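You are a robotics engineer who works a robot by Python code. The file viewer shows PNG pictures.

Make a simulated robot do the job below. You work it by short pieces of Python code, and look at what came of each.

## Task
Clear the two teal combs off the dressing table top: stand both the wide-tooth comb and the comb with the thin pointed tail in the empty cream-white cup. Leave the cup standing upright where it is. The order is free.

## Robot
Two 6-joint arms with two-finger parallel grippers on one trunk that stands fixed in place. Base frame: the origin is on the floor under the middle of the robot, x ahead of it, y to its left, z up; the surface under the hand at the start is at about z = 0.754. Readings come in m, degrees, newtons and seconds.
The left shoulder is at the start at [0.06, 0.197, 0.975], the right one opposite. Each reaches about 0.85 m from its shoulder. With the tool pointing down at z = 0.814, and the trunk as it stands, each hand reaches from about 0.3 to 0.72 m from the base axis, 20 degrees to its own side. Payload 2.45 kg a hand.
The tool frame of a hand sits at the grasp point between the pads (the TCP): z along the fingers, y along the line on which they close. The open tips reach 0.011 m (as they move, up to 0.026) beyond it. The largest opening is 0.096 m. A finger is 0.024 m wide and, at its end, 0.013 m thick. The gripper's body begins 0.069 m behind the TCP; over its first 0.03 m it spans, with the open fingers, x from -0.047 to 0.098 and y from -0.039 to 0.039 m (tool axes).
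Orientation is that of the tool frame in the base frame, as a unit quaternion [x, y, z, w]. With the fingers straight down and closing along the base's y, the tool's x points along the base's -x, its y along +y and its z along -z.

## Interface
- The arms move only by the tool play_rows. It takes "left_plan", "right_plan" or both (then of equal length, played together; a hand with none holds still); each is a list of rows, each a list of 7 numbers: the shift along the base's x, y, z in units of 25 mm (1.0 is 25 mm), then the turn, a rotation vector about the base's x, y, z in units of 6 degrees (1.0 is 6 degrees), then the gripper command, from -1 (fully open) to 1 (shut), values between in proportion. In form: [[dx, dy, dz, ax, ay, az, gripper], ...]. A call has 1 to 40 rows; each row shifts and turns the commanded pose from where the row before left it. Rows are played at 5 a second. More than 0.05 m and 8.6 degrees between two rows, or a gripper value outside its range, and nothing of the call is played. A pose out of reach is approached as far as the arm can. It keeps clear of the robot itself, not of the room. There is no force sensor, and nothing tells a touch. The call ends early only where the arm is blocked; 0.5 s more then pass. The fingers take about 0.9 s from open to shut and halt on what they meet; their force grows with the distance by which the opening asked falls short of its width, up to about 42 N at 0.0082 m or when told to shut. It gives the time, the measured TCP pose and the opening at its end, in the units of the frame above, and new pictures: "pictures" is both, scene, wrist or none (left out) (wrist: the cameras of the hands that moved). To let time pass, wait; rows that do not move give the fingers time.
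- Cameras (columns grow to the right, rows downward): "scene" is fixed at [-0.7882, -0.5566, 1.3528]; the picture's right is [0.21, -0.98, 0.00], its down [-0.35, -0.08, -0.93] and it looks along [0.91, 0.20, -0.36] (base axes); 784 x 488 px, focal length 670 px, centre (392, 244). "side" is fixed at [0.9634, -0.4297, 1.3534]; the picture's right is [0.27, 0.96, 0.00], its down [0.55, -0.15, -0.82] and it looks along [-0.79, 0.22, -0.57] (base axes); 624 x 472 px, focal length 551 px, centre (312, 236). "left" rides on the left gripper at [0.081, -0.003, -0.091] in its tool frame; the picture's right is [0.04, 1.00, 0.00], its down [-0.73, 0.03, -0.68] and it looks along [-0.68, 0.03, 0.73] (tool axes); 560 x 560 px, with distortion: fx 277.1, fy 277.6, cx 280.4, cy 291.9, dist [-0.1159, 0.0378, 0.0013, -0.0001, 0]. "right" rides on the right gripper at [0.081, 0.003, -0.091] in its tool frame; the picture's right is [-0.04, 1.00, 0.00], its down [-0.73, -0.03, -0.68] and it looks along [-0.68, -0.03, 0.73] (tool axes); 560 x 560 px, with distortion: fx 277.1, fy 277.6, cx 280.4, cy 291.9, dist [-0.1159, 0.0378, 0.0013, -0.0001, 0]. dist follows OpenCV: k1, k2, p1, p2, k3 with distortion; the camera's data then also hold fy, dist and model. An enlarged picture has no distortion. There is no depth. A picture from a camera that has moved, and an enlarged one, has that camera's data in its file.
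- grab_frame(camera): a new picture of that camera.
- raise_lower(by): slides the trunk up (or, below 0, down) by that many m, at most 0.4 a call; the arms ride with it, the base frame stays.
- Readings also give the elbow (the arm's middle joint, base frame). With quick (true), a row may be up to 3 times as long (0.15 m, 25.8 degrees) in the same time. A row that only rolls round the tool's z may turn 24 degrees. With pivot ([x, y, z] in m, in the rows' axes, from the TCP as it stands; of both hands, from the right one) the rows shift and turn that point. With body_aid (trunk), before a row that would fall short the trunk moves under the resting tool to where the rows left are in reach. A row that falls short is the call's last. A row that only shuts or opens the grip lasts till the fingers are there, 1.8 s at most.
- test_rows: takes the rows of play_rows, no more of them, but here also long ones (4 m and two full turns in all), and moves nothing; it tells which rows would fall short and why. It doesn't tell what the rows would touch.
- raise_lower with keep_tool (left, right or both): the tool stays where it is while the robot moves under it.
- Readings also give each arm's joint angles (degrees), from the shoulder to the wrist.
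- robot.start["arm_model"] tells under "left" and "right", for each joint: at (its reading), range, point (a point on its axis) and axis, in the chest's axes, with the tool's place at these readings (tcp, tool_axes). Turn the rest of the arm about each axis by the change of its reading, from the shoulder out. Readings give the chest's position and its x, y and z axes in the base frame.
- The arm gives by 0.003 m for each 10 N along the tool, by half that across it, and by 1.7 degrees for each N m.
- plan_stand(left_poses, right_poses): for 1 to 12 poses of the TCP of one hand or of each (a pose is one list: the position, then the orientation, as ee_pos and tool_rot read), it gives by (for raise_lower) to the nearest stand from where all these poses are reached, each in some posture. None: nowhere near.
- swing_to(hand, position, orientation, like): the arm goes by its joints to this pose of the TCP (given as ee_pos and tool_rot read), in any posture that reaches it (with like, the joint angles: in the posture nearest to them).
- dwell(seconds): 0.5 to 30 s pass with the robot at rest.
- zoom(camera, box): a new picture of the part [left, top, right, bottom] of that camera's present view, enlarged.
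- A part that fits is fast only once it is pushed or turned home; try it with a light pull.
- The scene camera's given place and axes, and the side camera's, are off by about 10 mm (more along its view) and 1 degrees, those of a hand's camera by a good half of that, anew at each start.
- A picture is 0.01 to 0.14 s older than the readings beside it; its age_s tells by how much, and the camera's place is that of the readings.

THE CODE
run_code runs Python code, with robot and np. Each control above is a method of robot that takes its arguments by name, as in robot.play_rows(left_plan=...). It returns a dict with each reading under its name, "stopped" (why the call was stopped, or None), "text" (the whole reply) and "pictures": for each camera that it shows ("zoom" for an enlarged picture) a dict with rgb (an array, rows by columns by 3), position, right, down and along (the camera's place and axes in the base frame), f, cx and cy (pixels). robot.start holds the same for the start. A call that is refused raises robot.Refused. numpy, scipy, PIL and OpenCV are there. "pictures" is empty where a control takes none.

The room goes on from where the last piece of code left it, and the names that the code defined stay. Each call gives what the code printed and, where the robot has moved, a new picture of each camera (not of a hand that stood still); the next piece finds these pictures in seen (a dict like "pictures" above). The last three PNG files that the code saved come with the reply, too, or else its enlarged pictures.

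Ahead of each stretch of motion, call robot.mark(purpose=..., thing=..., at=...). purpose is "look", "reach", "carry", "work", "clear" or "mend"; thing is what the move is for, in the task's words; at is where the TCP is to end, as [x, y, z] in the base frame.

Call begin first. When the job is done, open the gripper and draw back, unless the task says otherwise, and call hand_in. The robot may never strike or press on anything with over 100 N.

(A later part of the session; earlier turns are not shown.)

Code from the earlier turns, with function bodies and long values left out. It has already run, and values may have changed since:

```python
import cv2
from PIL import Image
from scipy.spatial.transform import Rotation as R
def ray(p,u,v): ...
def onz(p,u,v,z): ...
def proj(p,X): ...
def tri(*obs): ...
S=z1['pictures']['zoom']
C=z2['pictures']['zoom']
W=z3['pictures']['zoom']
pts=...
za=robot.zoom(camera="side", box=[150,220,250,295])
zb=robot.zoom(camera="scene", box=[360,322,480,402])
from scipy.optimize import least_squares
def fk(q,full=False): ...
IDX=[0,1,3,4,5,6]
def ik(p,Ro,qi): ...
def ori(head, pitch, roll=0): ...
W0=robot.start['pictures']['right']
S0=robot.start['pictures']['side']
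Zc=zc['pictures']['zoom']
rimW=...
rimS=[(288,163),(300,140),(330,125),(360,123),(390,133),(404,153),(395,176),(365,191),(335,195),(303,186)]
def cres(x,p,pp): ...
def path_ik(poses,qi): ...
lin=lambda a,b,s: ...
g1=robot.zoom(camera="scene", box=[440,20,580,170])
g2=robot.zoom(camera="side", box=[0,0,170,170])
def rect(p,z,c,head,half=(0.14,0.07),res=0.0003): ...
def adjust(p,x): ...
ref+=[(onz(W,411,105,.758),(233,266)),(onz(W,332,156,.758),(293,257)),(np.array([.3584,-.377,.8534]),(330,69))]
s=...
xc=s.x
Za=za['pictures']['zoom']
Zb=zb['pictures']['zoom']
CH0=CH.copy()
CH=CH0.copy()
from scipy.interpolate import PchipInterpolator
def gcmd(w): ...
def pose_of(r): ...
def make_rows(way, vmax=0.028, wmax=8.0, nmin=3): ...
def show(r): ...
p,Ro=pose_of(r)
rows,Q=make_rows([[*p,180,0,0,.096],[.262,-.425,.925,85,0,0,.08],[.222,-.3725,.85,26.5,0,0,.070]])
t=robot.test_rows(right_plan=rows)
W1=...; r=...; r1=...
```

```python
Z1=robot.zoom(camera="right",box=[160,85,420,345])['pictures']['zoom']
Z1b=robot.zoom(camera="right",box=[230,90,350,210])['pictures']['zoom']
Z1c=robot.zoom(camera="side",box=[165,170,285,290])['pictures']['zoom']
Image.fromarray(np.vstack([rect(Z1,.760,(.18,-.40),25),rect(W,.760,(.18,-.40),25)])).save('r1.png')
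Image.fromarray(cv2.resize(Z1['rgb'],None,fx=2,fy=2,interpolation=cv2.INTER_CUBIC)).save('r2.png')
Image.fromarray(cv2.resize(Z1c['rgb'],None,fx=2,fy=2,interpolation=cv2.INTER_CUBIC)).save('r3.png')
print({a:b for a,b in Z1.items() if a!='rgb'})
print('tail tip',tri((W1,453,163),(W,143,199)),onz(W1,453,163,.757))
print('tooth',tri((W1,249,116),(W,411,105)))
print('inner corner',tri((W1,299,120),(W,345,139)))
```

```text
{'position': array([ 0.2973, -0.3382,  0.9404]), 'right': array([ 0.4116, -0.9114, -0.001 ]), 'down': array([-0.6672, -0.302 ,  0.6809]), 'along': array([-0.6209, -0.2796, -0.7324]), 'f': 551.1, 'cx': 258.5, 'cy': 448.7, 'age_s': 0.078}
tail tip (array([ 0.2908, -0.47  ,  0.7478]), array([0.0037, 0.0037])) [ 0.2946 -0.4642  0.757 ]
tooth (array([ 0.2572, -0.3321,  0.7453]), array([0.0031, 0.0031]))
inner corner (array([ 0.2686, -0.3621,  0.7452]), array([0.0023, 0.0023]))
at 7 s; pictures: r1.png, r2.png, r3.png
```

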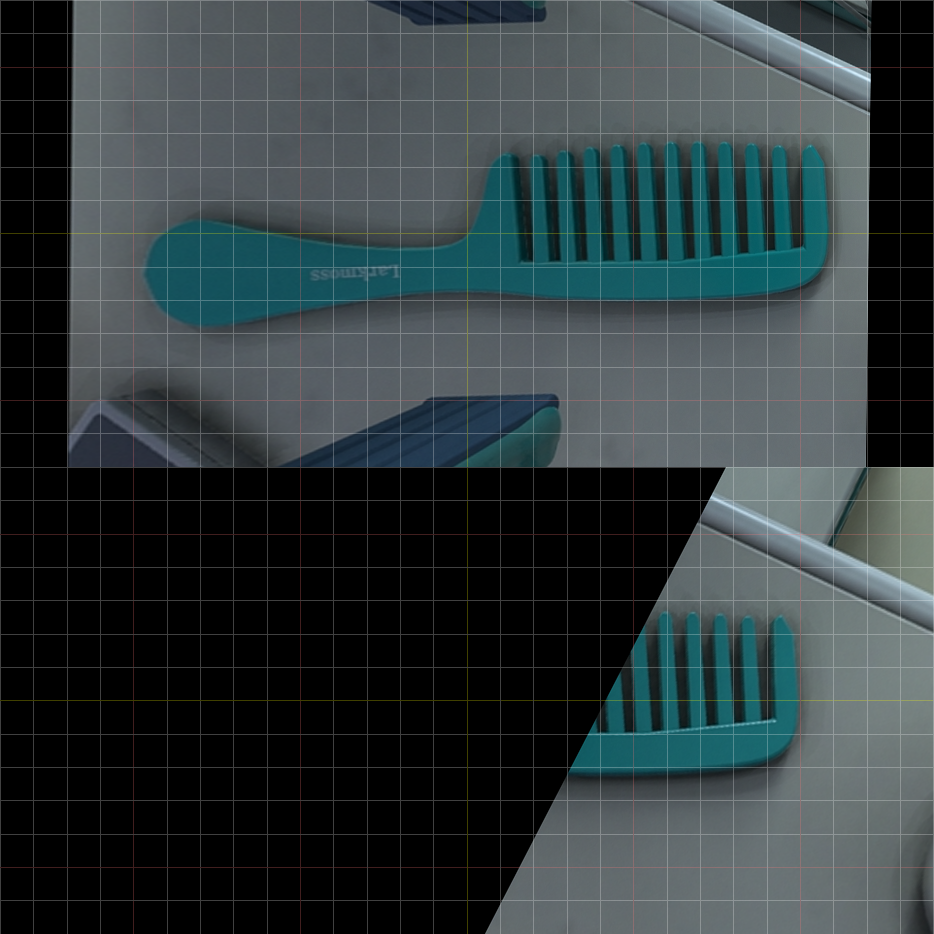

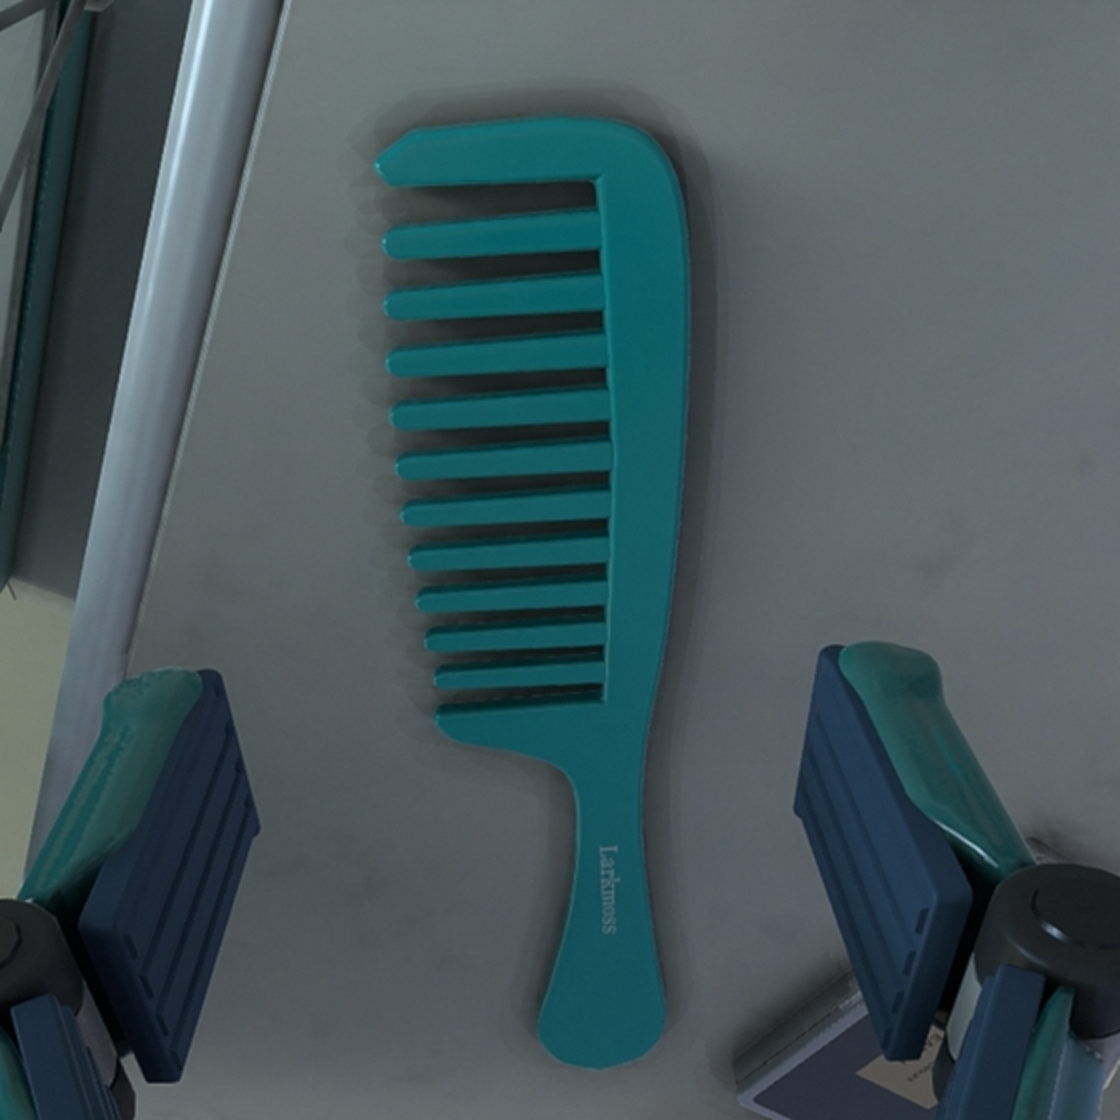

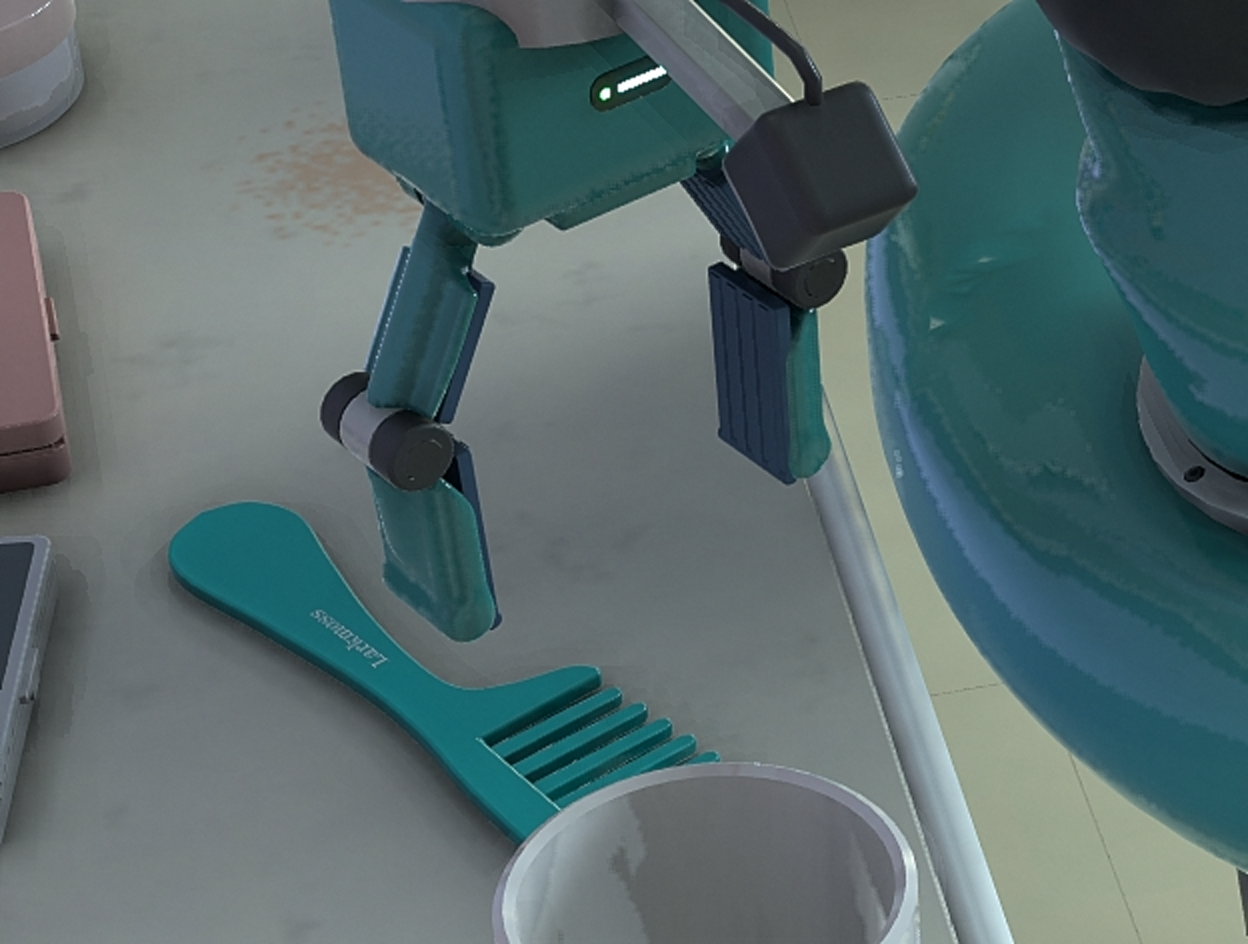

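```python
def wadj(p,rr,x):
    P,Ro=pose_of(rr);q=dict(p);Rm=Ro@R.from_rotvec(x[3:6]).as_matrix()@Ro.T
    q['position']=np.array(p['position'])+Ro@x[:3]
    for k in('right','down','along'):q[k]=Rm@np.array(p[k])
    return q
r0=robot.start
# views: name -> (picture, kind, reading)
V={'W':(W,'w',r0),'W0':(W0,'w',r0),'W1':(W1,'w',r1),'Z1':(Z1,'w',r1),'S':(S,'s',None),'Za':(Za,'s',None),'Z1c':(Z1c,'s',None),'S0':(S0,'s',None),'C':(C,'c',None),'Zb':(Zb,'c',None),'g1':(g1['pictures']['zoom'],'c',None),'g2':(g2['pictures']['zoom'],'s',None)}
F={'in_end':({'Z1':(299.5,89),'W':(345,139)},'wtop'),
'in_h':({'Z1':(302,350),'Z1c':(240,369),'Zb':(375,206)},'wtop'),
'tailtip':({'W1':(453,163),'W':(143,199),'S':(212,213),'C':(457,268)},'tmid'),
'tooth_e':({'Z1':(188,83.5),'W':(411,105),'Zb':(176,69)},'wmid'),
'tooth_1':({'Z1':(217.5,359),'Z1c':(300,338),'Zb':(262,237)},'wmid'),
'hend':({'Z1':(301,534),'Z1c':(90,263)},'wtop'),
't_spine':({'S':(265,444),'C':(465,123),'W':(147,534)},'ttop'),
't_teeth':({'S':(307,432),'C':(429,121),'W':(178,532)},'ttop'),
't_sh':({'S':(272,312),'C':(426,186),'W':(181,397)},'ttop'),
'estop':({'W1':(144,38),'S0':(367,416)},None),
'ball':({'W1':(179,77),'S0':(331,414)},None)}
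ZOFF={'wtop':.006,'wmid':.003,'tmid':.002,'ttop':.004}
# pad corners: view, reading, sx, sy, pixel
PADS=[('Z1',r1,1,-1,(109,336.5)),('Z1',r1,-1,-1,(130,414)),('Z1',r1,1,1,(410,324.5)),('Z1',r1,-1,1,(397.5,404)),
('Z1c',r1,1,-1,(395,241.5)),('Z1c',r1,-1,-1,(359.5,219)),('Z1c',r1,1,1,(250,312))]
names=list(F)
def cam(n,x):
    p,k,rr=V[n]
    return wadj(p,rr,x[0:6]) if k=='w' else adjust(p,x[6:12] if k=='s' else x[12:18])
def bres(x,verbose=False):
    out=[];cs={n:cam(n,x) for n in V};zt,ext,hw=x[18:21]
    for i,n in enumerate(names):
        X=x[21+3*i:24+3*i]
        for v,uv in F[n][0].items():
            e=(proj(cs[v],X)[0]-uv)/(1.0 if v in('W1','W0','S0') else 1.3);out+=list(e)
            if verbose:print(n,v,e.round(1))
        if F[n][1]:out.append((X[2]-zt-ZOFF[F[n][1]])/.001)
    for v,rr,sx,sy,uv in PADS:
        P,Ro=pose_of(rr);e=(proj(cs[v],P+Ro@[sx*hw,sy*rr['right_opening']/2,ext])[0]-uv)/2.;out+=list(e)
        if verbose:print('pad',v,e.round(1))
    out+=list(x[0:3]/.004)+list(x[3:6]/.008)+list(x[6:9]/.01)+list(x[9:12]/.015)+list(x[12:15]/.01)+list(x[15:18]/.015)+[(zt-.754)/ZS,(ext-.0205)/.002,(hw-.0115)/.001]
    return np.array(out)
for ZS in (.02,.002):
    x0=np.r_[np.zeros(18),.754,.0205,.0115,np.concatenate([tri(*[(V[v][0],*uv) for v,uv in F[n][0].items()])[0] for n in names])]
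    s=least_squares(bres,x0,x_scale=.01);xb=s.x;sd=np.sqrt(np.diag(np.linalg.inv(s.jac.T@s.jac)))
    print(ZS,s.cost,'\nwrist',xb[:6],sd[:6],'\nside',xb[6:12],'\nscene',xb[12:18],'\nzt ext hw',xb[18:21],sd[18:21])
for i,n in enumerate(names):print(n,xb[21+3*i:24+3*i])
bres(xb,True)
Image.fromarray(np.vstack([rect(cam('Z1',xb),xb[18]+.005,(.2247,-.3727),26.5,half=(.19,.05),res=.0003),rect(cam('Zb',xb),xb[18]+.005,(.2247,-.3727),26.5,half=(.19,.05))])).save('r1.png')
```

```text
0.02 21.745075121700403 
wrist [ 0.0001  0.0011 -0.0022  0.0007 -0.0125  0.0001] [0.0008 0.0006 0.0018 0.0023 0.003  0.0042] 
side [ 0.0048 -0.002  -0.012  -0.0036  0.0026 -0.0069] 
scene [ 0.0151  0.0001 -0.0055 -0.0113  0.0073 -0.0098] 
zt ext hw [0.7522 0.0204 0.0118] [0.0023 0.0018 0.0003]
0.002 21.907784230474793 
wrist [ 0.0002  0.001  -0.0028  0.0003 -0.0129  0.0001] [0.0008 0.0006 0.0015 0.0022 0.0029 0.0042] 
side [ 0.0041 -0.0019 -0.0126 -0.0039  0.0033 -0.0071] 
scene [ 0.016   0.0002 -0.0054 -0.0108  0.007  -0.01  ] 
zt ext hw [0.7533 0.0198 0.0119] [0.0015 0.0014 0.0003]
in_end [ 0.2714 -0.3638  0.7587]
in_h [ 0.1936 -0.4043  0.7593]
tailtip [ 0.2923 -0.4692  0.756 ]
tooth_e [ 0.2594 -0.334   0.7572]
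tooth_1 [ 0.1747 -0.3761  0.7568]
hend [ 0.087  -0.4614  0.7571]
t_spine [ 0.5046 -0.4527  0.7576]
t_teeth [ 0.5032 -0.4274  0.7576]
t_sh [ 0.3997 -0.4369  0.7567]
estop [ 0.2047 -0.0871  0.2436]
ball [ 0.1669 -0.1618  0.2322]
in_end Z1 [0.4 0.2]
in_end W [0.8 0.2]
in_h Z1 [-0.8  0.4]
in_h Z1c [0.  0.7]
in_h Zb [ 0.4 -0.3]
tailtip W1 [-0.6  0.9]
tailtip W [0.1 0.6]
tailtip S [-1.   1.3]
tailtip C [-1.  -0.1]
tooth_e Z1 [-0.4 -0.5]
tooth_e W [-0.1 -0.5]
tooth_e Zb [0.6 0.3]
tooth_1 Z1 [-0.3 -0.1]
tooth_1 Z1c [-1.   0.5]
tooth_1 Zb [-0.4 -0. ]
hend Z1 [2.2 0.4]
hend Z1c [ 1.5 -1.4]
t_spine S [0.2 0.1]
t_spine C [-0.2  0.2]
t_spine W [-0.5 -0. ]
t_teeth S [0.7 0.2]
t_teeth C [ 0.7 -0.1]
t_teeth W [-0.1 -0.5]
t_sh S [ 0.1 -0.7]
t_sh C [-0.5 -0. ]
t_sh W [-0.8  0.4]
estop W1 [-0.4 -0. ]
estop S0 [-0.5  0.3]
ball W1 [0.5 0.1]
ball S0 [ 0.5 -0.2]
pad Z1 [ 0.2 -0.5]
pad Z1 [-0.2 -0.5]
pad Z1 [0.4 0.1]
pad Z1 [-0.2  0.2]
pad Z1c [-1.1  0.3]
pad Z1c [-0.1 -0. ]
pad Z1c [ 0.4 -0.9]
at 7 s; pictures: r1.png
```

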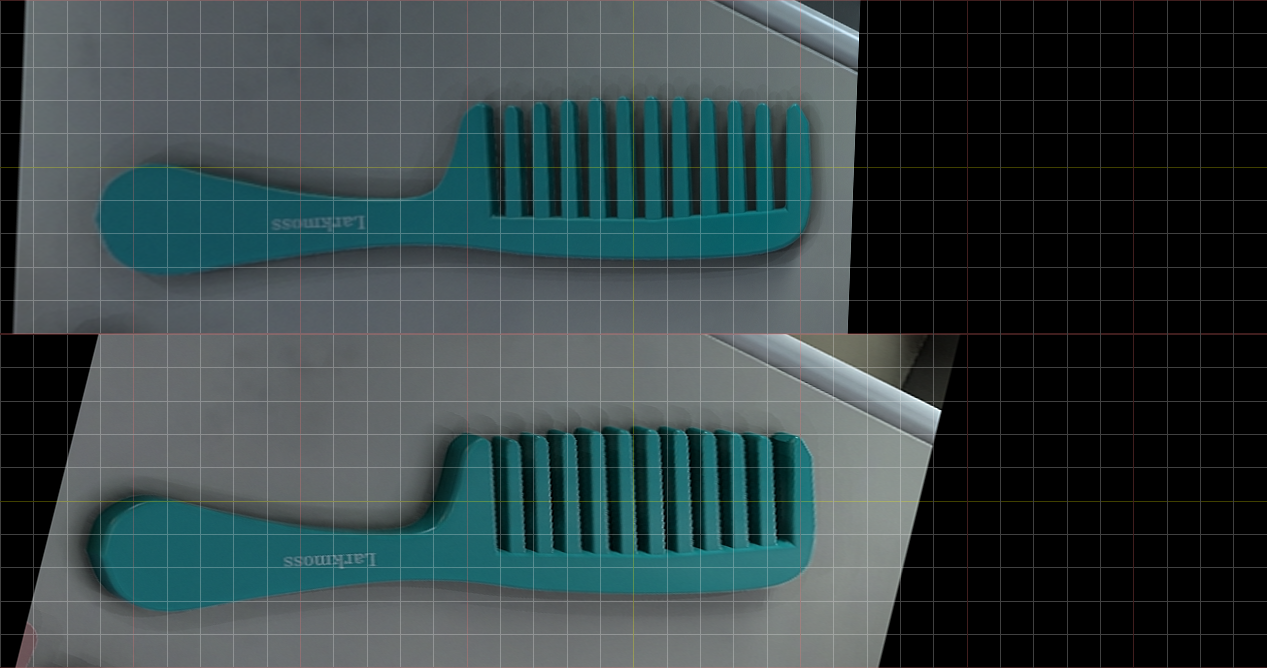

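```python
robot.mark(purpose="reach",thing="wide-tooth comb",at=[.2289,-.3744,.7785])
p,Ro=pose_of(r)
rows,Q=make_rows([[*p,26.5,0,0,.070],[.2289,-.3744,.80,26.5,0,0,.066],[.2289,-.3744,.7785,26.5,0,0,.066]],vmax=.02)
r=robot.play_rows(right_plan=rows,pictures="both");show(r);r2=r;W2=r['pictures']['right']
Z2=robot.zoom(camera="right",box=[180,140,390,350])['pictures']['zoom']
Z2s=robot.zoom(camera="side",box=[180,215,260,285])['pictures']['zoom']
Z2c=robot.zoom(camera="scene",box=[365,305,455,375])['pictures']['zoom']
```

```text
{'stopped': None, 'time': 9.1, 'right_ee_pos': [0.2278, -0.3744, 0.7764], 'right_tool_rot': [0.973, 0.23, -0.002, -0.001], 'right_opening': 0.0659, 'right_joint angles': [36.5, -11.3, 0.0, 142.0, -25.4, 40.2, 135.2], 'right_elbow': [0.0364, -0.2955, 1.1979], 'chest position': [0.0008, -0.0005, 0.8768]}
at 9 s; pictures: scene, right, side, 022_zoom.png, 023_zoom.png, 024_zoom.png
```

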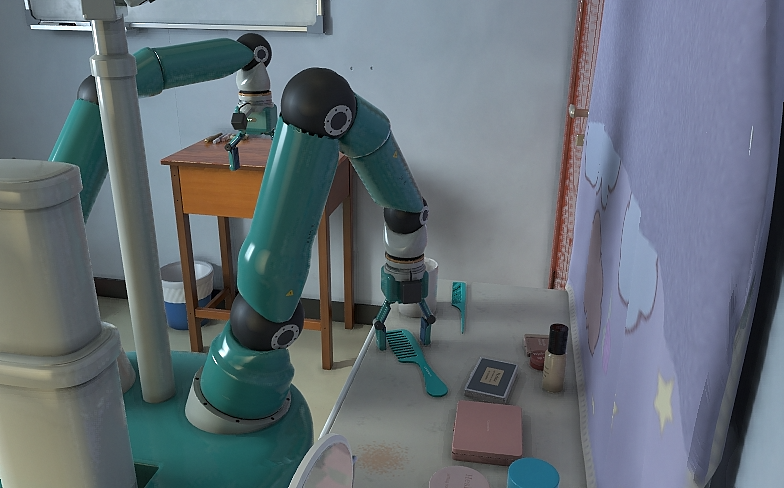

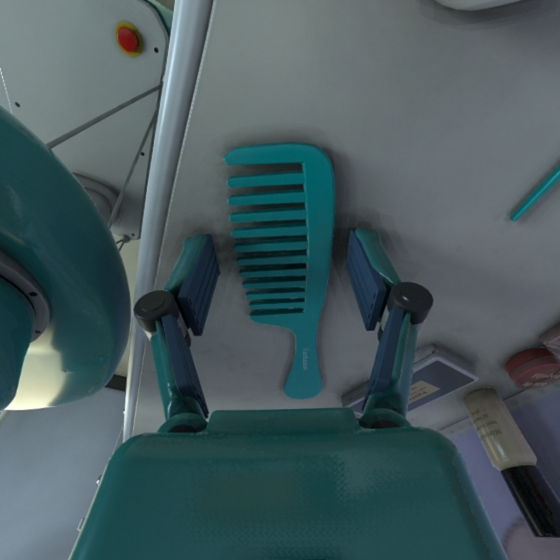

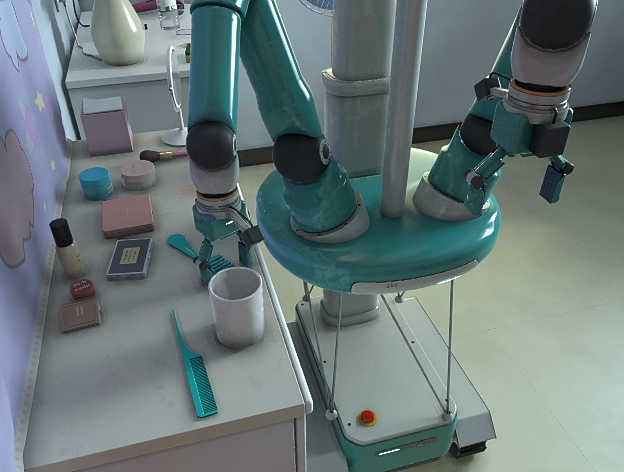

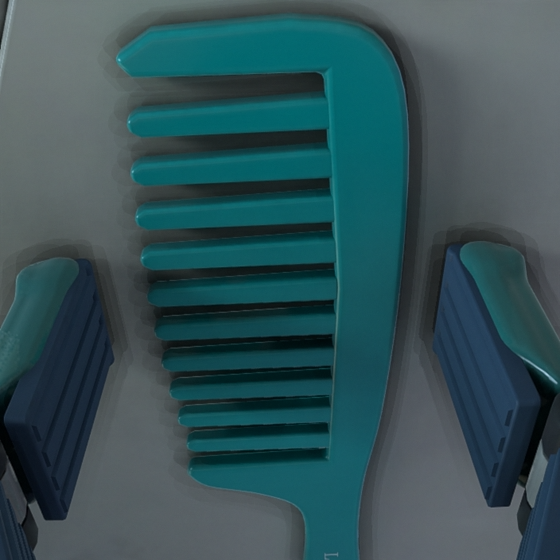

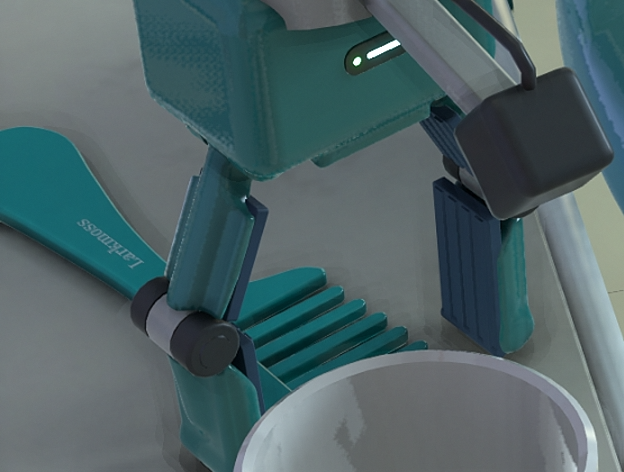

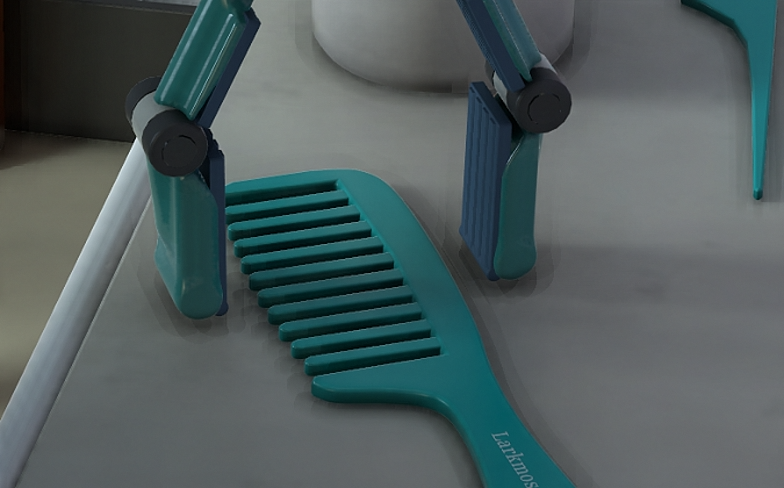

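```python
V['Z2']=(Z2,'w',r2);V['Z2c']=(Z2c,'c',None);V['Z2s']=(Z2s,'s',None);V['W2']=(W2,'w',r2)
F['in_end'][0].update({'Z2':(326,70),'Z2c':(336,181)});F['in_h'][0].update({'Z2':(328,461),'Z2c':(441,354)})
F['tooth_e'][0].update({'Z2':(118,58)});F['tooth_1'][0].update({'Z2':(189,469),'Z2c':(313,390),'Z2s':(326,275)})
F['tailtip'][0].update({'W2':(512,219),'Z2c':(758,197)});F['estop'][0].update({'W2':(127,39)})
PADS+=[('Z2',r2,1,-1,(92,261)),('Z2',r2,-1,-1,(113,361)),('Z2',r2,1,1,(447,245)),('Z2',r2,-1,1,(433,346)),('Z2c',r2,-1,-1,(227,315)),('Z2c',r2,-1,1,(490,281)),('Z2c',r2,1,1,(459,233)),('Z2s',r2,-1,-1,(441,314))]
def extf(w,emax): return emax-.052+np.sqrt(.052**2-(w/2-.012)**2)
def bres(x,verbose=False):
    out=[];cs={n:cam(n,x) for n in V};zt,emax,hw=x[18:21]
    for i,n in enumerate(names):
        X=x[21+3*i:24+3*i]
        for v,uv in F[n][0].items():
            e=(proj(cs[v],X)[0]-uv)/(1.0 if v in('W1','W0','S0','W2') else 1.5);out+=list(e)
            if verbose and abs(e).max()>1.5:print(n,v,e.round(1))
        if F[n][1]:out.append((X[2]-zt-ZOFF[F[n][1]])/.001)
    for v,rr,sx,sy,uv in PADS:
        P,Ro=pose_of(rr);w=rr['right_opening'];e=(proj(cs[v],P+Ro@[sx*hw,sy*w/2,extf(w,emax)])[0]-uv)/2.;out+=list(e)
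        if verbose and abs(e).max()>1.5:print('pad',v,e.round(1))
    out+=list(x[0:3]/.004)+list(x[3:6]/.008)+list(x[6:9]/.01)+list(x[9:12]/.015)+list(x[12:15]/.01)+list(x[15:18]/.015)+[(zt-.754)/ZS,(emax-.026)/.001,(hw-.0115)/.001]
    return np.array(out)
ZOFF.update(wtop=.0055,wmid=.003)
ZS=.003;x0=xb.copy();x0[19]=.026
s=least_squares(bres,x0,x_scale=.01);xb=s.x;sd=np.sqrt(np.diag(np.linalg.inv(s.jac.T@s.jac)))
print(s.cost,'\nwrist',xb[:6],sd[:6],'\nside',xb[6:12],'\nscene',xb[12:18],'\nzt emax hw',xb[18:21],sd[18:21])
for i,n in enumerate(names):print(n,xb[21+3*i:24+3*i])
bres(xb,True)
print('gap now',.7764-extf(.066,xb[19])-xb[18],'closed',.7764-extf(.047,xb[19])-xb[18])
Image.fromarray(rect(cam('Z2',xb),xb[18]+.004,(.2278,-.3744),26.5,half=(.07,.05),res=.0002)).save('r1.png')
```

```text
46.507461526571596 
wrist [-0.0009  0.0024 -0.0019  0.0045 -0.0078  0.0049] [0.0005 0.0004 0.001  0.0016 0.0021 0.0032] 
side [ 0.0044 -0.0045 -0.0028 -0.0015 -0.0067 -0.0075] 
scene [ 0.0167  0.0007 -0.0105 -0.0056  0.0068 -0.0136] 
zt emax hw [0.7505 0.0256 0.0119] [0.001  0.0009 0.0002]
in_end [ 0.2714 -0.3638  0.7562]
in_h [ 0.1929 -0.4045  0.7564]
tailtip [ 0.2918 -0.4699  0.7527]
tooth_e [ 0.2594 -0.3342  0.7545]
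tooth_1 [ 0.1741 -0.3762  0.7541]
hend [ 0.086  -0.4621  0.7538]
t_spine [ 0.5043 -0.4539  0.7545]
t_teeth [ 0.5029 -0.4285  0.7546]
t_sh [ 0.3992 -0.4378  0.7538]
estop [ 0.2055 -0.08    0.2322]
ball [ 0.1672 -0.1563  0.2191]
tailtip W1 [-1.6  0.2]
hend Z1 [2.6 0. ]
hend Z1c [ 1.7 -2. ]
pad Z1 [-1.6 -0.3]
pad Z1c [ 1.4 -1.9]
pad Z2 [ 2.4 -1.4]
pad Z2s [-1.   2.7]
gap now 0.004725906857345641 closed 0.001584481913279867
at 9 s; pictures: r1.png
```

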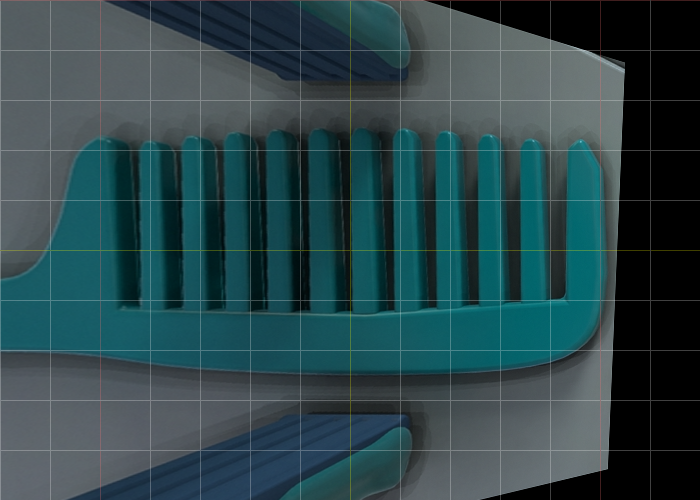

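```python
robot.mark(purpose="reach",thing="wide-tooth comb",at=[.2278,-.3744,.7757])
gw=gcmd(.0415)
r=robot.play_rows(right_plan=[[0,0,-.028,0,0,0,gcmd(.056)],[0,0,0,0,0,0,gw],[0,0,0,0,0,0,gw]],pictures="both");show(r);r3=r
Z3=robot.zoom(camera="right",box=[180,140,390,350])['pictures']['zoom']
Z3c=robot.zoom(camera="scene",box=[365,305,455,375])['pictures']['zoom']
```

```text
{'stopped': None, 'time': 10.7, 'right_ee_pos': [0.227, -0.3756, 0.7789], 'right_tool_rot': [0.973, 0.23, 0.0, 0.0], 'right_opening': 0.0496, 'right_joint angles': [36.7, -11.5, 0.0, 142.0, -25.3, 40.1, 134.8], 'right_elbow': [0.0329, -0.2935, 1.1979], 'chest position': [0.0006, -0.0003, 0.8768]}
at 11 s; pictures: scene, right, side, 027_zoom.png, 028_zoom.png
```

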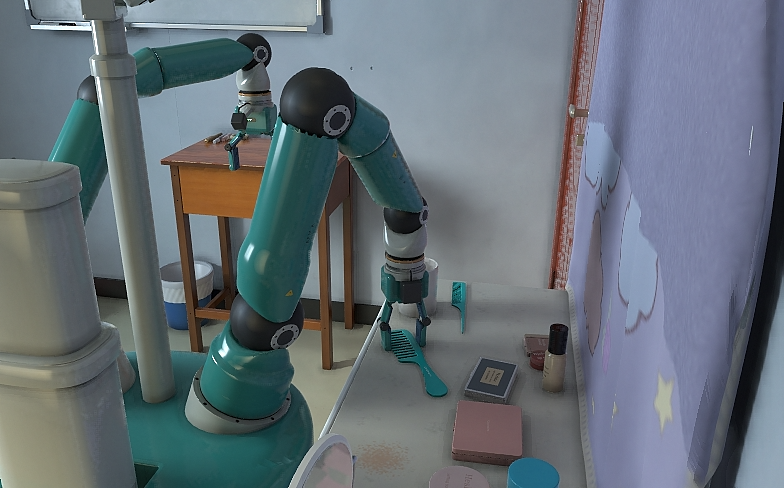

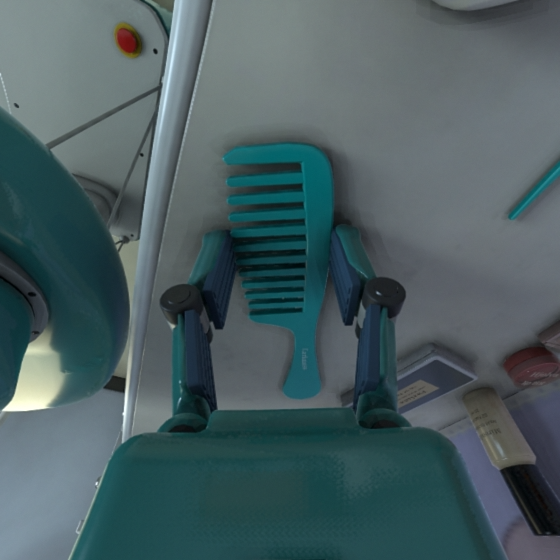

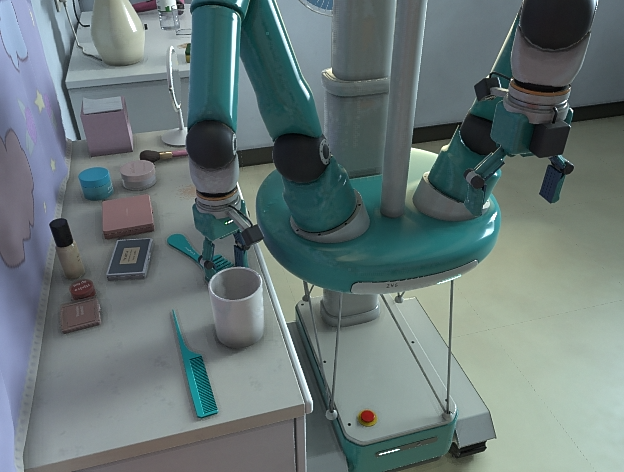

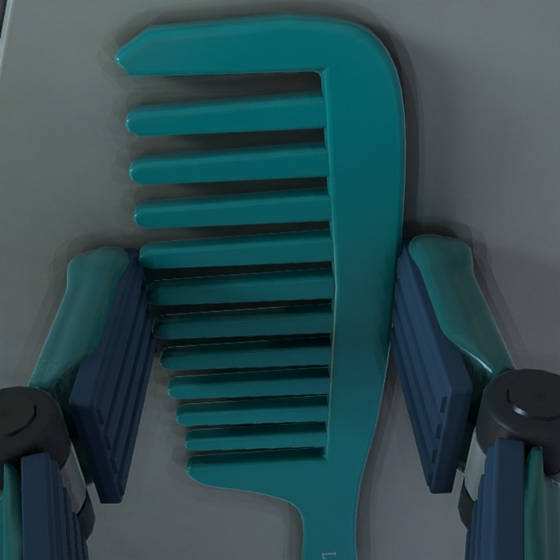

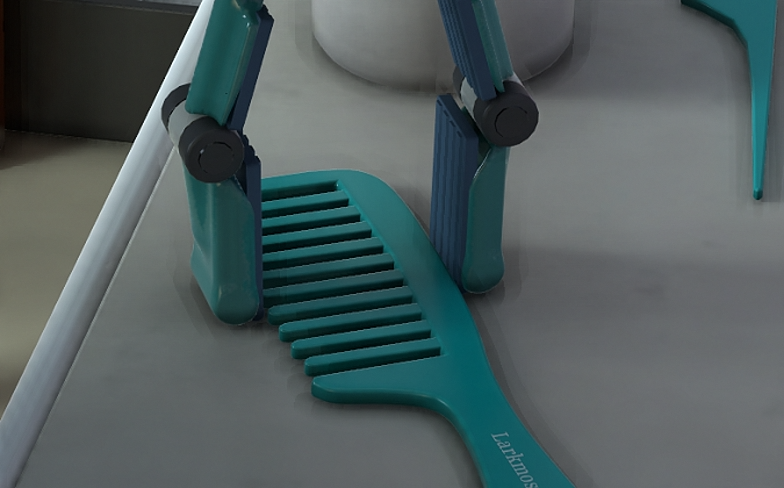

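```python
def refit(zs=.002):
    global xb,ZS
    ZS=zs
    x0=np.r_[xb,np.concatenate([tri(*[(cam(v,xb),*uv) for v,uv in F[n][0].items()])[0] for n in names[(len(xb)-21)//3:]]+[[]])]
    s=least_squares(bres,x0,x_scale=.01);xb=s.x
    print(round(s.cost,1),'wrist',xb[:6],'zt emax',xb[18:20])
# the readings scatter by about 1 mm: use the mean of readings and commands for these poses
def setpos(rr,pics,new):
    d=np.array(new)-np.array(rr['right_ee_pos']);rr['right_ee_pos']=list(new)
    for p_ in pics:p_['position']=np.array(p_['position'])+d
setpos(r2,[Z2,W2],[.2276,-.3748,.7775]);setpos(r1,[Z1,W1],[.2238,-.3730,.8500])
refit()
V['Zc']=(Zc,'w',r0)
rimC=[(271,68),(290,52),(330,47),(370,54),(388,70),(370,87),(330,93),(290,86)]
rimZ=[(246,468),(255,430),(300,392),(360,363),(440,350),(520,364),(575,400),(598,450)]
cz=cam('Zc',xb)
s=least_squares(lambda x:cres(x,cz,rimW)+cres(x,cam('S',xb),rimS)+[e*.4 for e in cres(x,cam('C',xb),rimC)],[.358,-.375,.857,.04]);cup=s.x;print('rim',cup,np.std(s.fun))
inner=[(161,400),(175,325),(215,255),(275,208),(350,182),(420,181),(465,210),(486,270),(472,345),(430,415),(370,472),(295,501),(235,497),(180,458)]
print('inner r',np.mean(cres(np.r_[cup[:3],0],cz,inner)))
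floor=[(165,368),(200,366),(250,341),(290,298),(312,250),(317,200)]
s=least_squares(lambda x:cres(np.r_[cup[:2],x],cz,floor),[.76,.03]);print('floor z,r',s.x,np.std(s.fun))
base=[(66,310),(63,255),(85,190),(125,135),(175,102),(225,91)]
s=least_squares(lambda x:cres(np.r_[cup[:2],x],cz,base),[.76,.03]);print('base z,r',s.x,np.std(s.fun))
CH=np.array(r['chest position'])
END=np.array([-.164,.0124,.021])
def tcp_for(end,head,pitch,E,roll=0): return np.array(end)-ori(head,pitch,roll)@E
hv=lambda a:np.array([np.cos(np.radians(a)),np.sin(np.radians(a)),0.])
cmd=np.array([.2274,-.375,.7772])
T1=tcp_for(np.r_[cup[:2],.880]-.004*hv(28)+.002*hv(118),28,72,END)
way=[[*cmd,26.5,0,0,.0415],[cmd[0]+.002,cmd[1]+.001,.825,26.5,0,0,.0415],[.275,-.362,.935,27,28,0,.0415],[.335,-.357,1.025,27.5,55,0,.0415],[*T1,28,72,0,.0415]]
rows,Q=make_rows(way,vmax=.026,wmax=6.5);print(len(rows),T1)
qi=np.array(r['right_joint angles'])
for q in Q:
    Ro=ori(*q[3:6]);e=q[:3]+Ro@END;qi,_=ik(q[:3],Ro,qi)
    print(q[:5].round(3),'end',e.round(3),'d cup',round(np.hypot(*(e[:2]-cup[:2])),3),qi[IDX].round())
print(robot.test_rows(right_plan=rows)['text'])
```

```text
42.2 wrist [-0.0012  0.0022 -0.002   0.0033 -0.0068  0.0039] zt emax [0.7518 0.0254]
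rim [ 0.3659 -0.375   0.8475  0.0371] 0.0008096143358141768
inner r 0.034385157790503905
floor z,r [0.7613 0.0298] 0.00017406811482353573
base z,r [0.753  0.0357] 0.0002603062110881347
16 [ 0.3828 -0.3497  1.0425]
[ 0.227 -0.375  0.777 26.5    0.   ] end [ 0.086 -0.459  0.756] d cup 0.292 [ 37. -11. 142. -26.  39. 135.]
[ 0.228 -0.375  0.787 26.5    0.   ] end [ 0.086 -0.459  0.766] d cup 0.292 [ 36. -12. 141. -25.  42. 135.]
[ 0.228 -0.375  0.808 26.5    0.   ] end [ 0.087 -0.459  0.787] d cup 0.291 [ 34. -15. 139. -23.  47. 134.]
[ 0.23  -0.374  0.833 26.505  0.257] end [ 0.089 -0.458  0.811] d cup 0.289 [ 32. -18. 136. -21.  53. 133.]
[ 0.236 -0.372  0.858 26.568  3.862] end [ 0.097 -0.455  0.826] d cup 0.281 [ 32. -21. 133. -16.  56. 129.]
[ 0.246 -0.369  0.88  26.677  9.977] end [ 0.11  -0.451  0.831] d cup 0.267 [ 34. -23. 131.  -9.  57. 122.]
[ 0.256 -0.366  0.899 26.79  16.33 ] end [ 0.126 -0.445  0.833] d cup 0.25 [ 37. -25. 129.  -1.  58. 114.]
[ 0.266 -0.364  0.918 26.904 22.683] end [ 0.144 -0.439  0.835] d cup 0.232 [ 40. -27. 127.   7.  59. 107.]
[ 0.277 -0.362  0.939 27.018 29.   ] end [ 0.164 -0.433  0.841] d cup 0.21 [ 43. -27. 125.  15.  60. 100.]
[ 0.289 -0.361  0.961 27.119 34.831] end [ 0.185 -0.427  0.85 ] d cup 0.188 [ 45. -27. 122.  22.  63.  96.]
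[ 0.301 -0.36   0.983 27.216 40.531] end [ 0.208 -0.421  0.861] d cup 0.165 [ 47. -27. 120.  29.  65.  92.]
[ 0.315 -0.359  1.005 27.325 46.595] end [ 0.234 -0.414  0.871] d cup 0.138 [ 48. -27. 118.  35.  67.  89.]
[ 0.33  -0.358  1.021 27.454 52.947] end [ 0.263 -0.406  0.878] d cup 0.108 [ 49. -26. 118.  43.  68.  85.]
[ 0.346 -0.356  1.031 27.608 59.299] end [ 0.294 -0.397  0.88 ] d cup 0.076 [ 50. -24. 118.  50.  68.  80.]
[ 0.364 -0.353  1.039 27.793 65.65 ] end [ 0.327 -0.387  0.881] d cup 0.041 [ 50. -22. 120.  58.  67.  75.]
[ 0.376 -0.351  1.042 27.929 69.883] end [ 0.35  -0.379  0.881] d cup 0.017 [ 49. -21. 121.  63.  67.  71.]
[ 0.383 -0.35   1.042 28.    72.   ] end [ 0.361 -0.375  0.88 ] d cup 0.004 [ 49. -20. 121.  66.  66.  69.]
every row is in reach
at 11 s; pictures: scene, side
```

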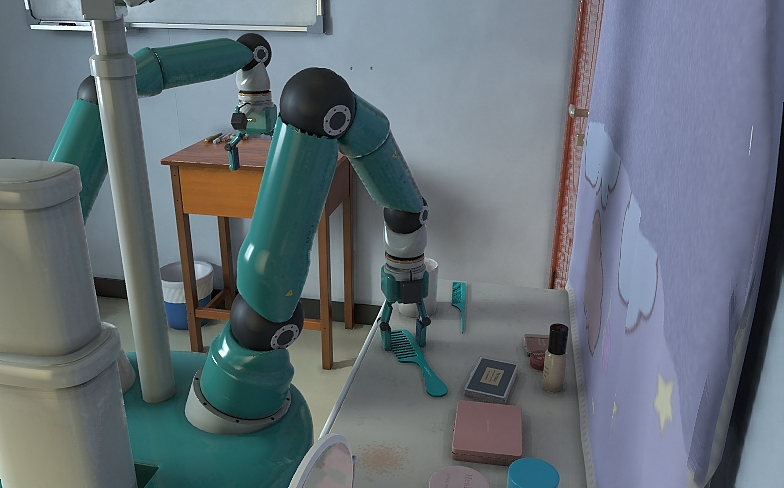

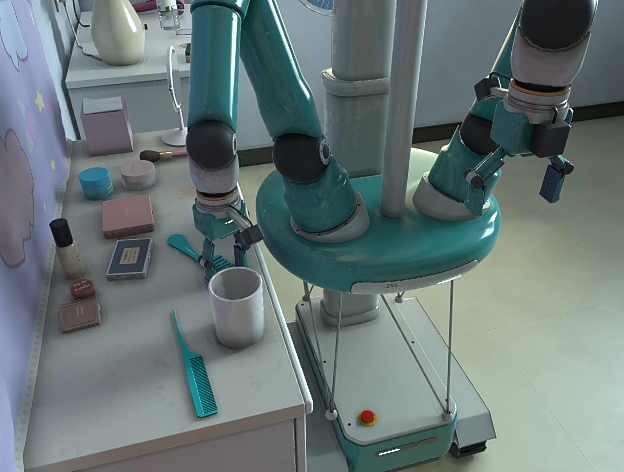

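```python
robot.mark(purpose="carry",thing="wide-tooth comb",at=[float(v) for v in T1])
r=robot.play_rows(right_plan=rows[:3],pictures="both");show(r);r4=r
Z4=robot.zoom(camera="right",box=[180,140,390,350])['pictures']['zoom']
Z4c=robot.zoom(camera="scene",box=[355,280,475,380])['pictures']['zoom']
```

```text
{'stopped': None, 'time': 11.8, 'right_ee_pos': [0.2304, -0.372, 0.8339], 'right_tool_rot': [0.973, 0.231, 0.0, 0.0], 'right_opening': 0.0496, 'right_joint angles': [31.3, -18.0, 0.0, 135.6, -21.3, 53.7, 133.4], 'right_elbow': [-0.002, -0.2775, 1.2011], 'chest position': [0.0008, -0.0005, 0.8767]}
at 12 s; pictures: scene, right, side, 033_zoom.png, 034_zoom.png
```

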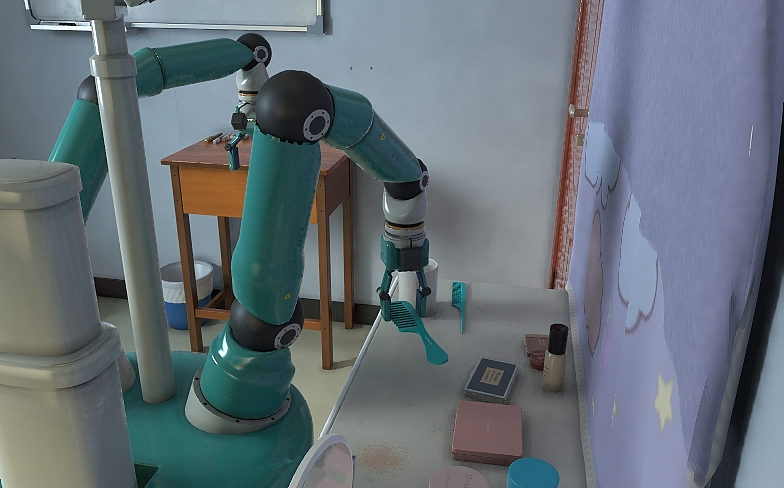

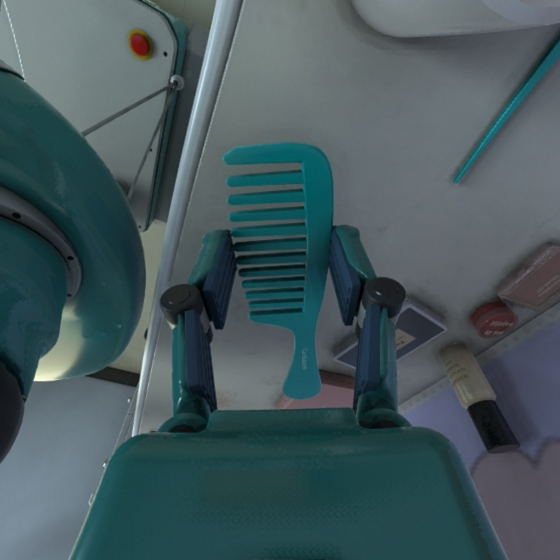

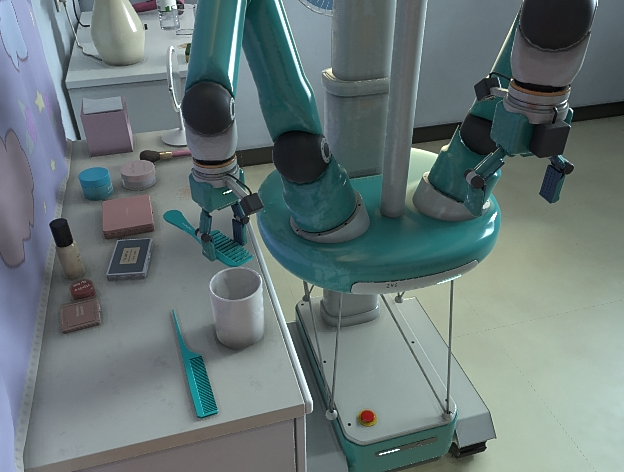

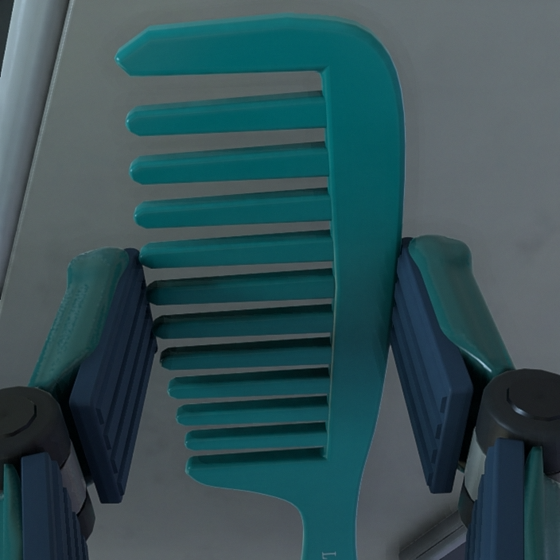

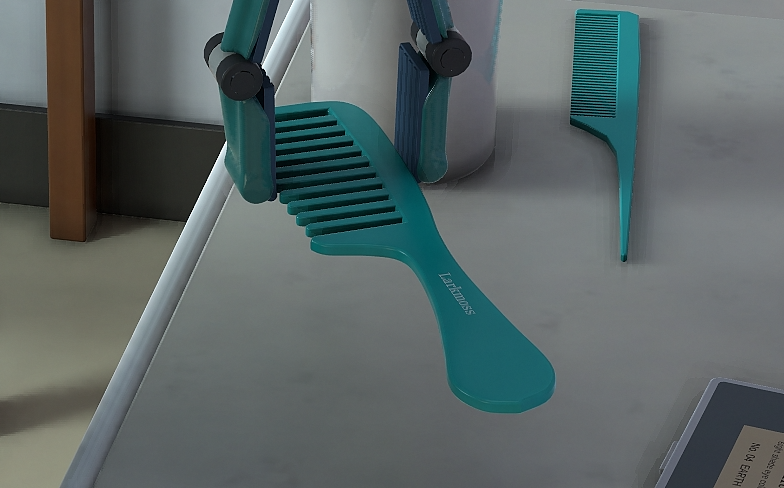

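```python
r=robot.play_rows(right_plan=rows[3:],pictures="both");show(r);r5=r;W5=r['pictures']['right']
cur=Q[-1].copy()
Z5=robot.zoom(camera="right",box=[220,290,380,450])['pictures']['zoom']
Z5c=robot.zoom(camera="scene",box=[340,200,500,330])['pictures']['zoom']
Z5s=robot.zoom(camera="side",box=[150,210,320,360])['pictures']['zoom']
```

```text
{'stopped': None, 'time': 14.9, 'right_ee_pos': [0.3829, -0.349, 1.0413], 'right_tool_rot': [0.786, 0.193, 0.57, -0.14], 'right_opening': 0.0496, 'right_joint angles': [48.7, -20.1, 0.0, 121.3, 66.1, 66.2, 69.1], 'right_elbow': [0.0066, -0.2502, 1.2049], 'chest position': [0.0007, -0.0004, 0.8768]}
at 15 s; pictures: scene, right, side, 037_zoom.png, 038_zoom.png, 039_zoom.png
```

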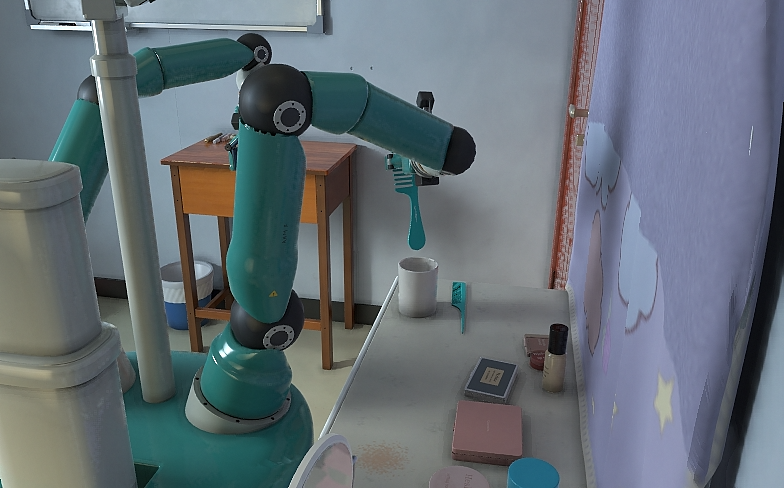

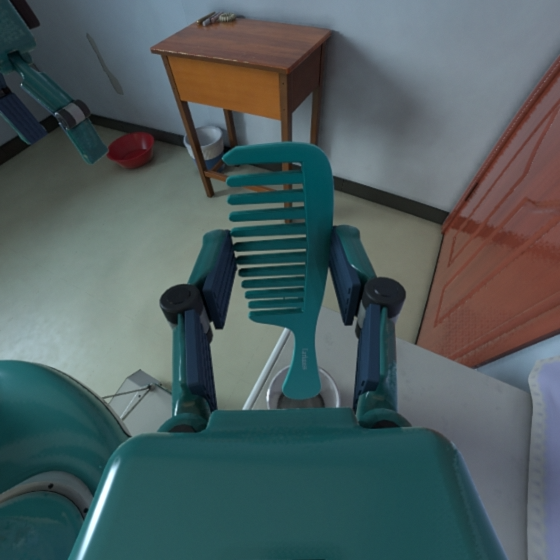

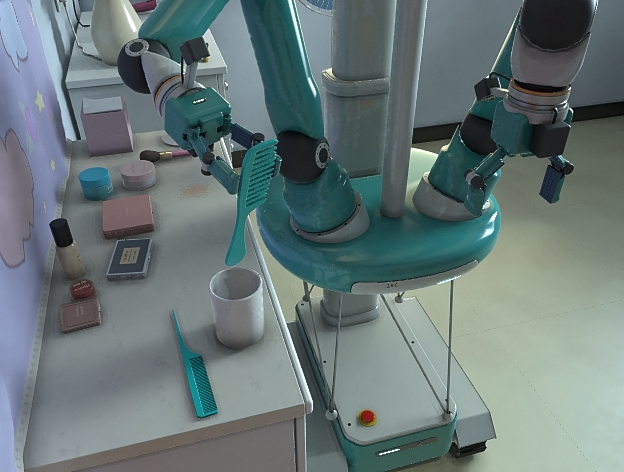

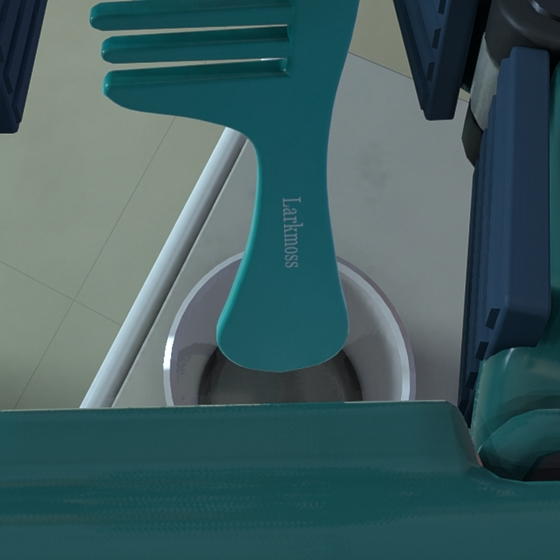

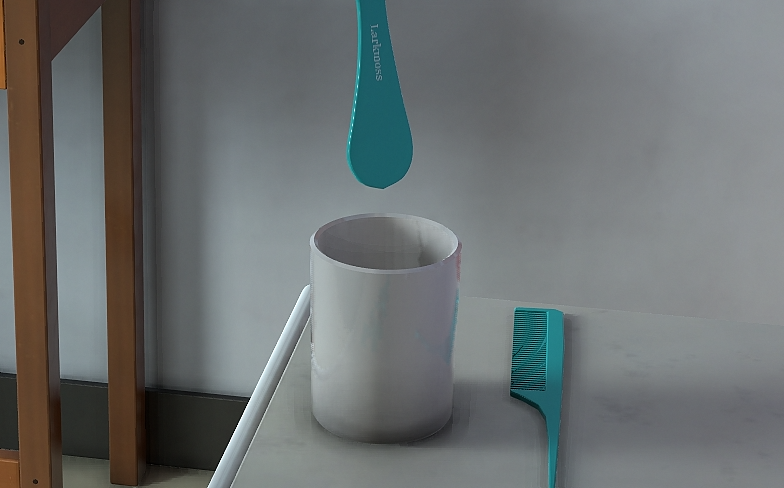

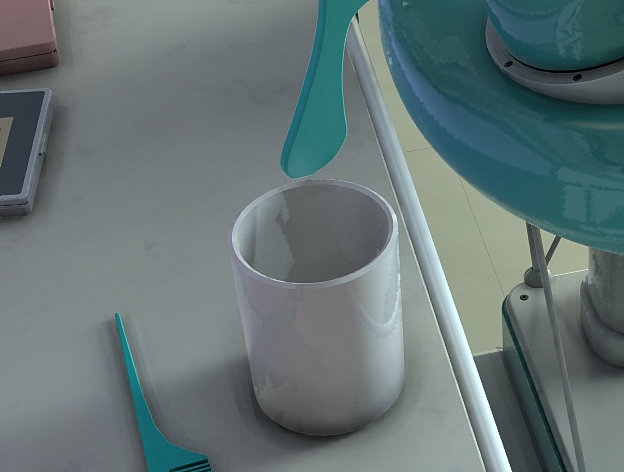

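```python
c5=wadj(Z5,r5,xb[:6]);c5c=adjust(Z5c,xb[12:18]);c5s=adjust(Z5s,xb[6:12])
e,res=tri((c5,281,371),(c5c,383,188),(c5s,309,175));P,Ro=pose_of(r5);print('end',e,res,'tool',Ro.T@(e-P),'pred',P+Ro@END)
rim5=[(165,400),(166,345),(185,298),(215,269),(240,253),(340,258),(380,287),(405,328),(415,375)]
s=least_squares(lambda x:cres(np.r_[x[:2],cup[2],x[2]],c5,rim5),[.366,-.375,.037]);print('rim in wrist view',s.x,np.std(s.fun))
fl5=[(199,400),(203,375),(216,350),(345,352),(356,372),(362,400)]
s=least_squares(lambda x:cres(np.r_[x[:2],.760,x[2]],c5,fl5),[.366,-.375,.03]);print('floor',s.x,np.std(s.fun))
def circ(im,c_,cen,rad,col):
    a=np.linspace(0,2*np.pi,90);X=np.c_[cen[0]+rad*np.cos(a),cen[1]+rad*np.sin(a),np.full(90,cen[2])]
    for u,v in proj(c_,X):cv2.circle(im,(int(u),int(v)),1,col,-1)
ims=[]
for c_ in (c5,c5c,c5s):
    im=c_['rgb'].copy();circ(im,c_,cup[:3],cup[3],(255,0,0));circ(im,c_,[*cup[:2],.760],.03,(255,255,0));ims.append(im)
Image.fromarray(np.hstack([ims[0][90:560,100:480],ims[1][10:480,240:540],ims[2][:470,180:460]])).save('r1.png')
```

```text
end [ 0.3632 -0.3741  0.8772] [0.0016 0.0007 0.0014] tool [-0.165   0.0131  0.0233] pred [ 0.3612 -0.3743  0.8789]
rim in wrist view [ 0.3676 -0.3735  0.0381] 0.00020465227348856038
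floor [ 0.3676 -0.373   0.0314] 0.00012098499995618726
at 15 s; pictures: r1.png
```

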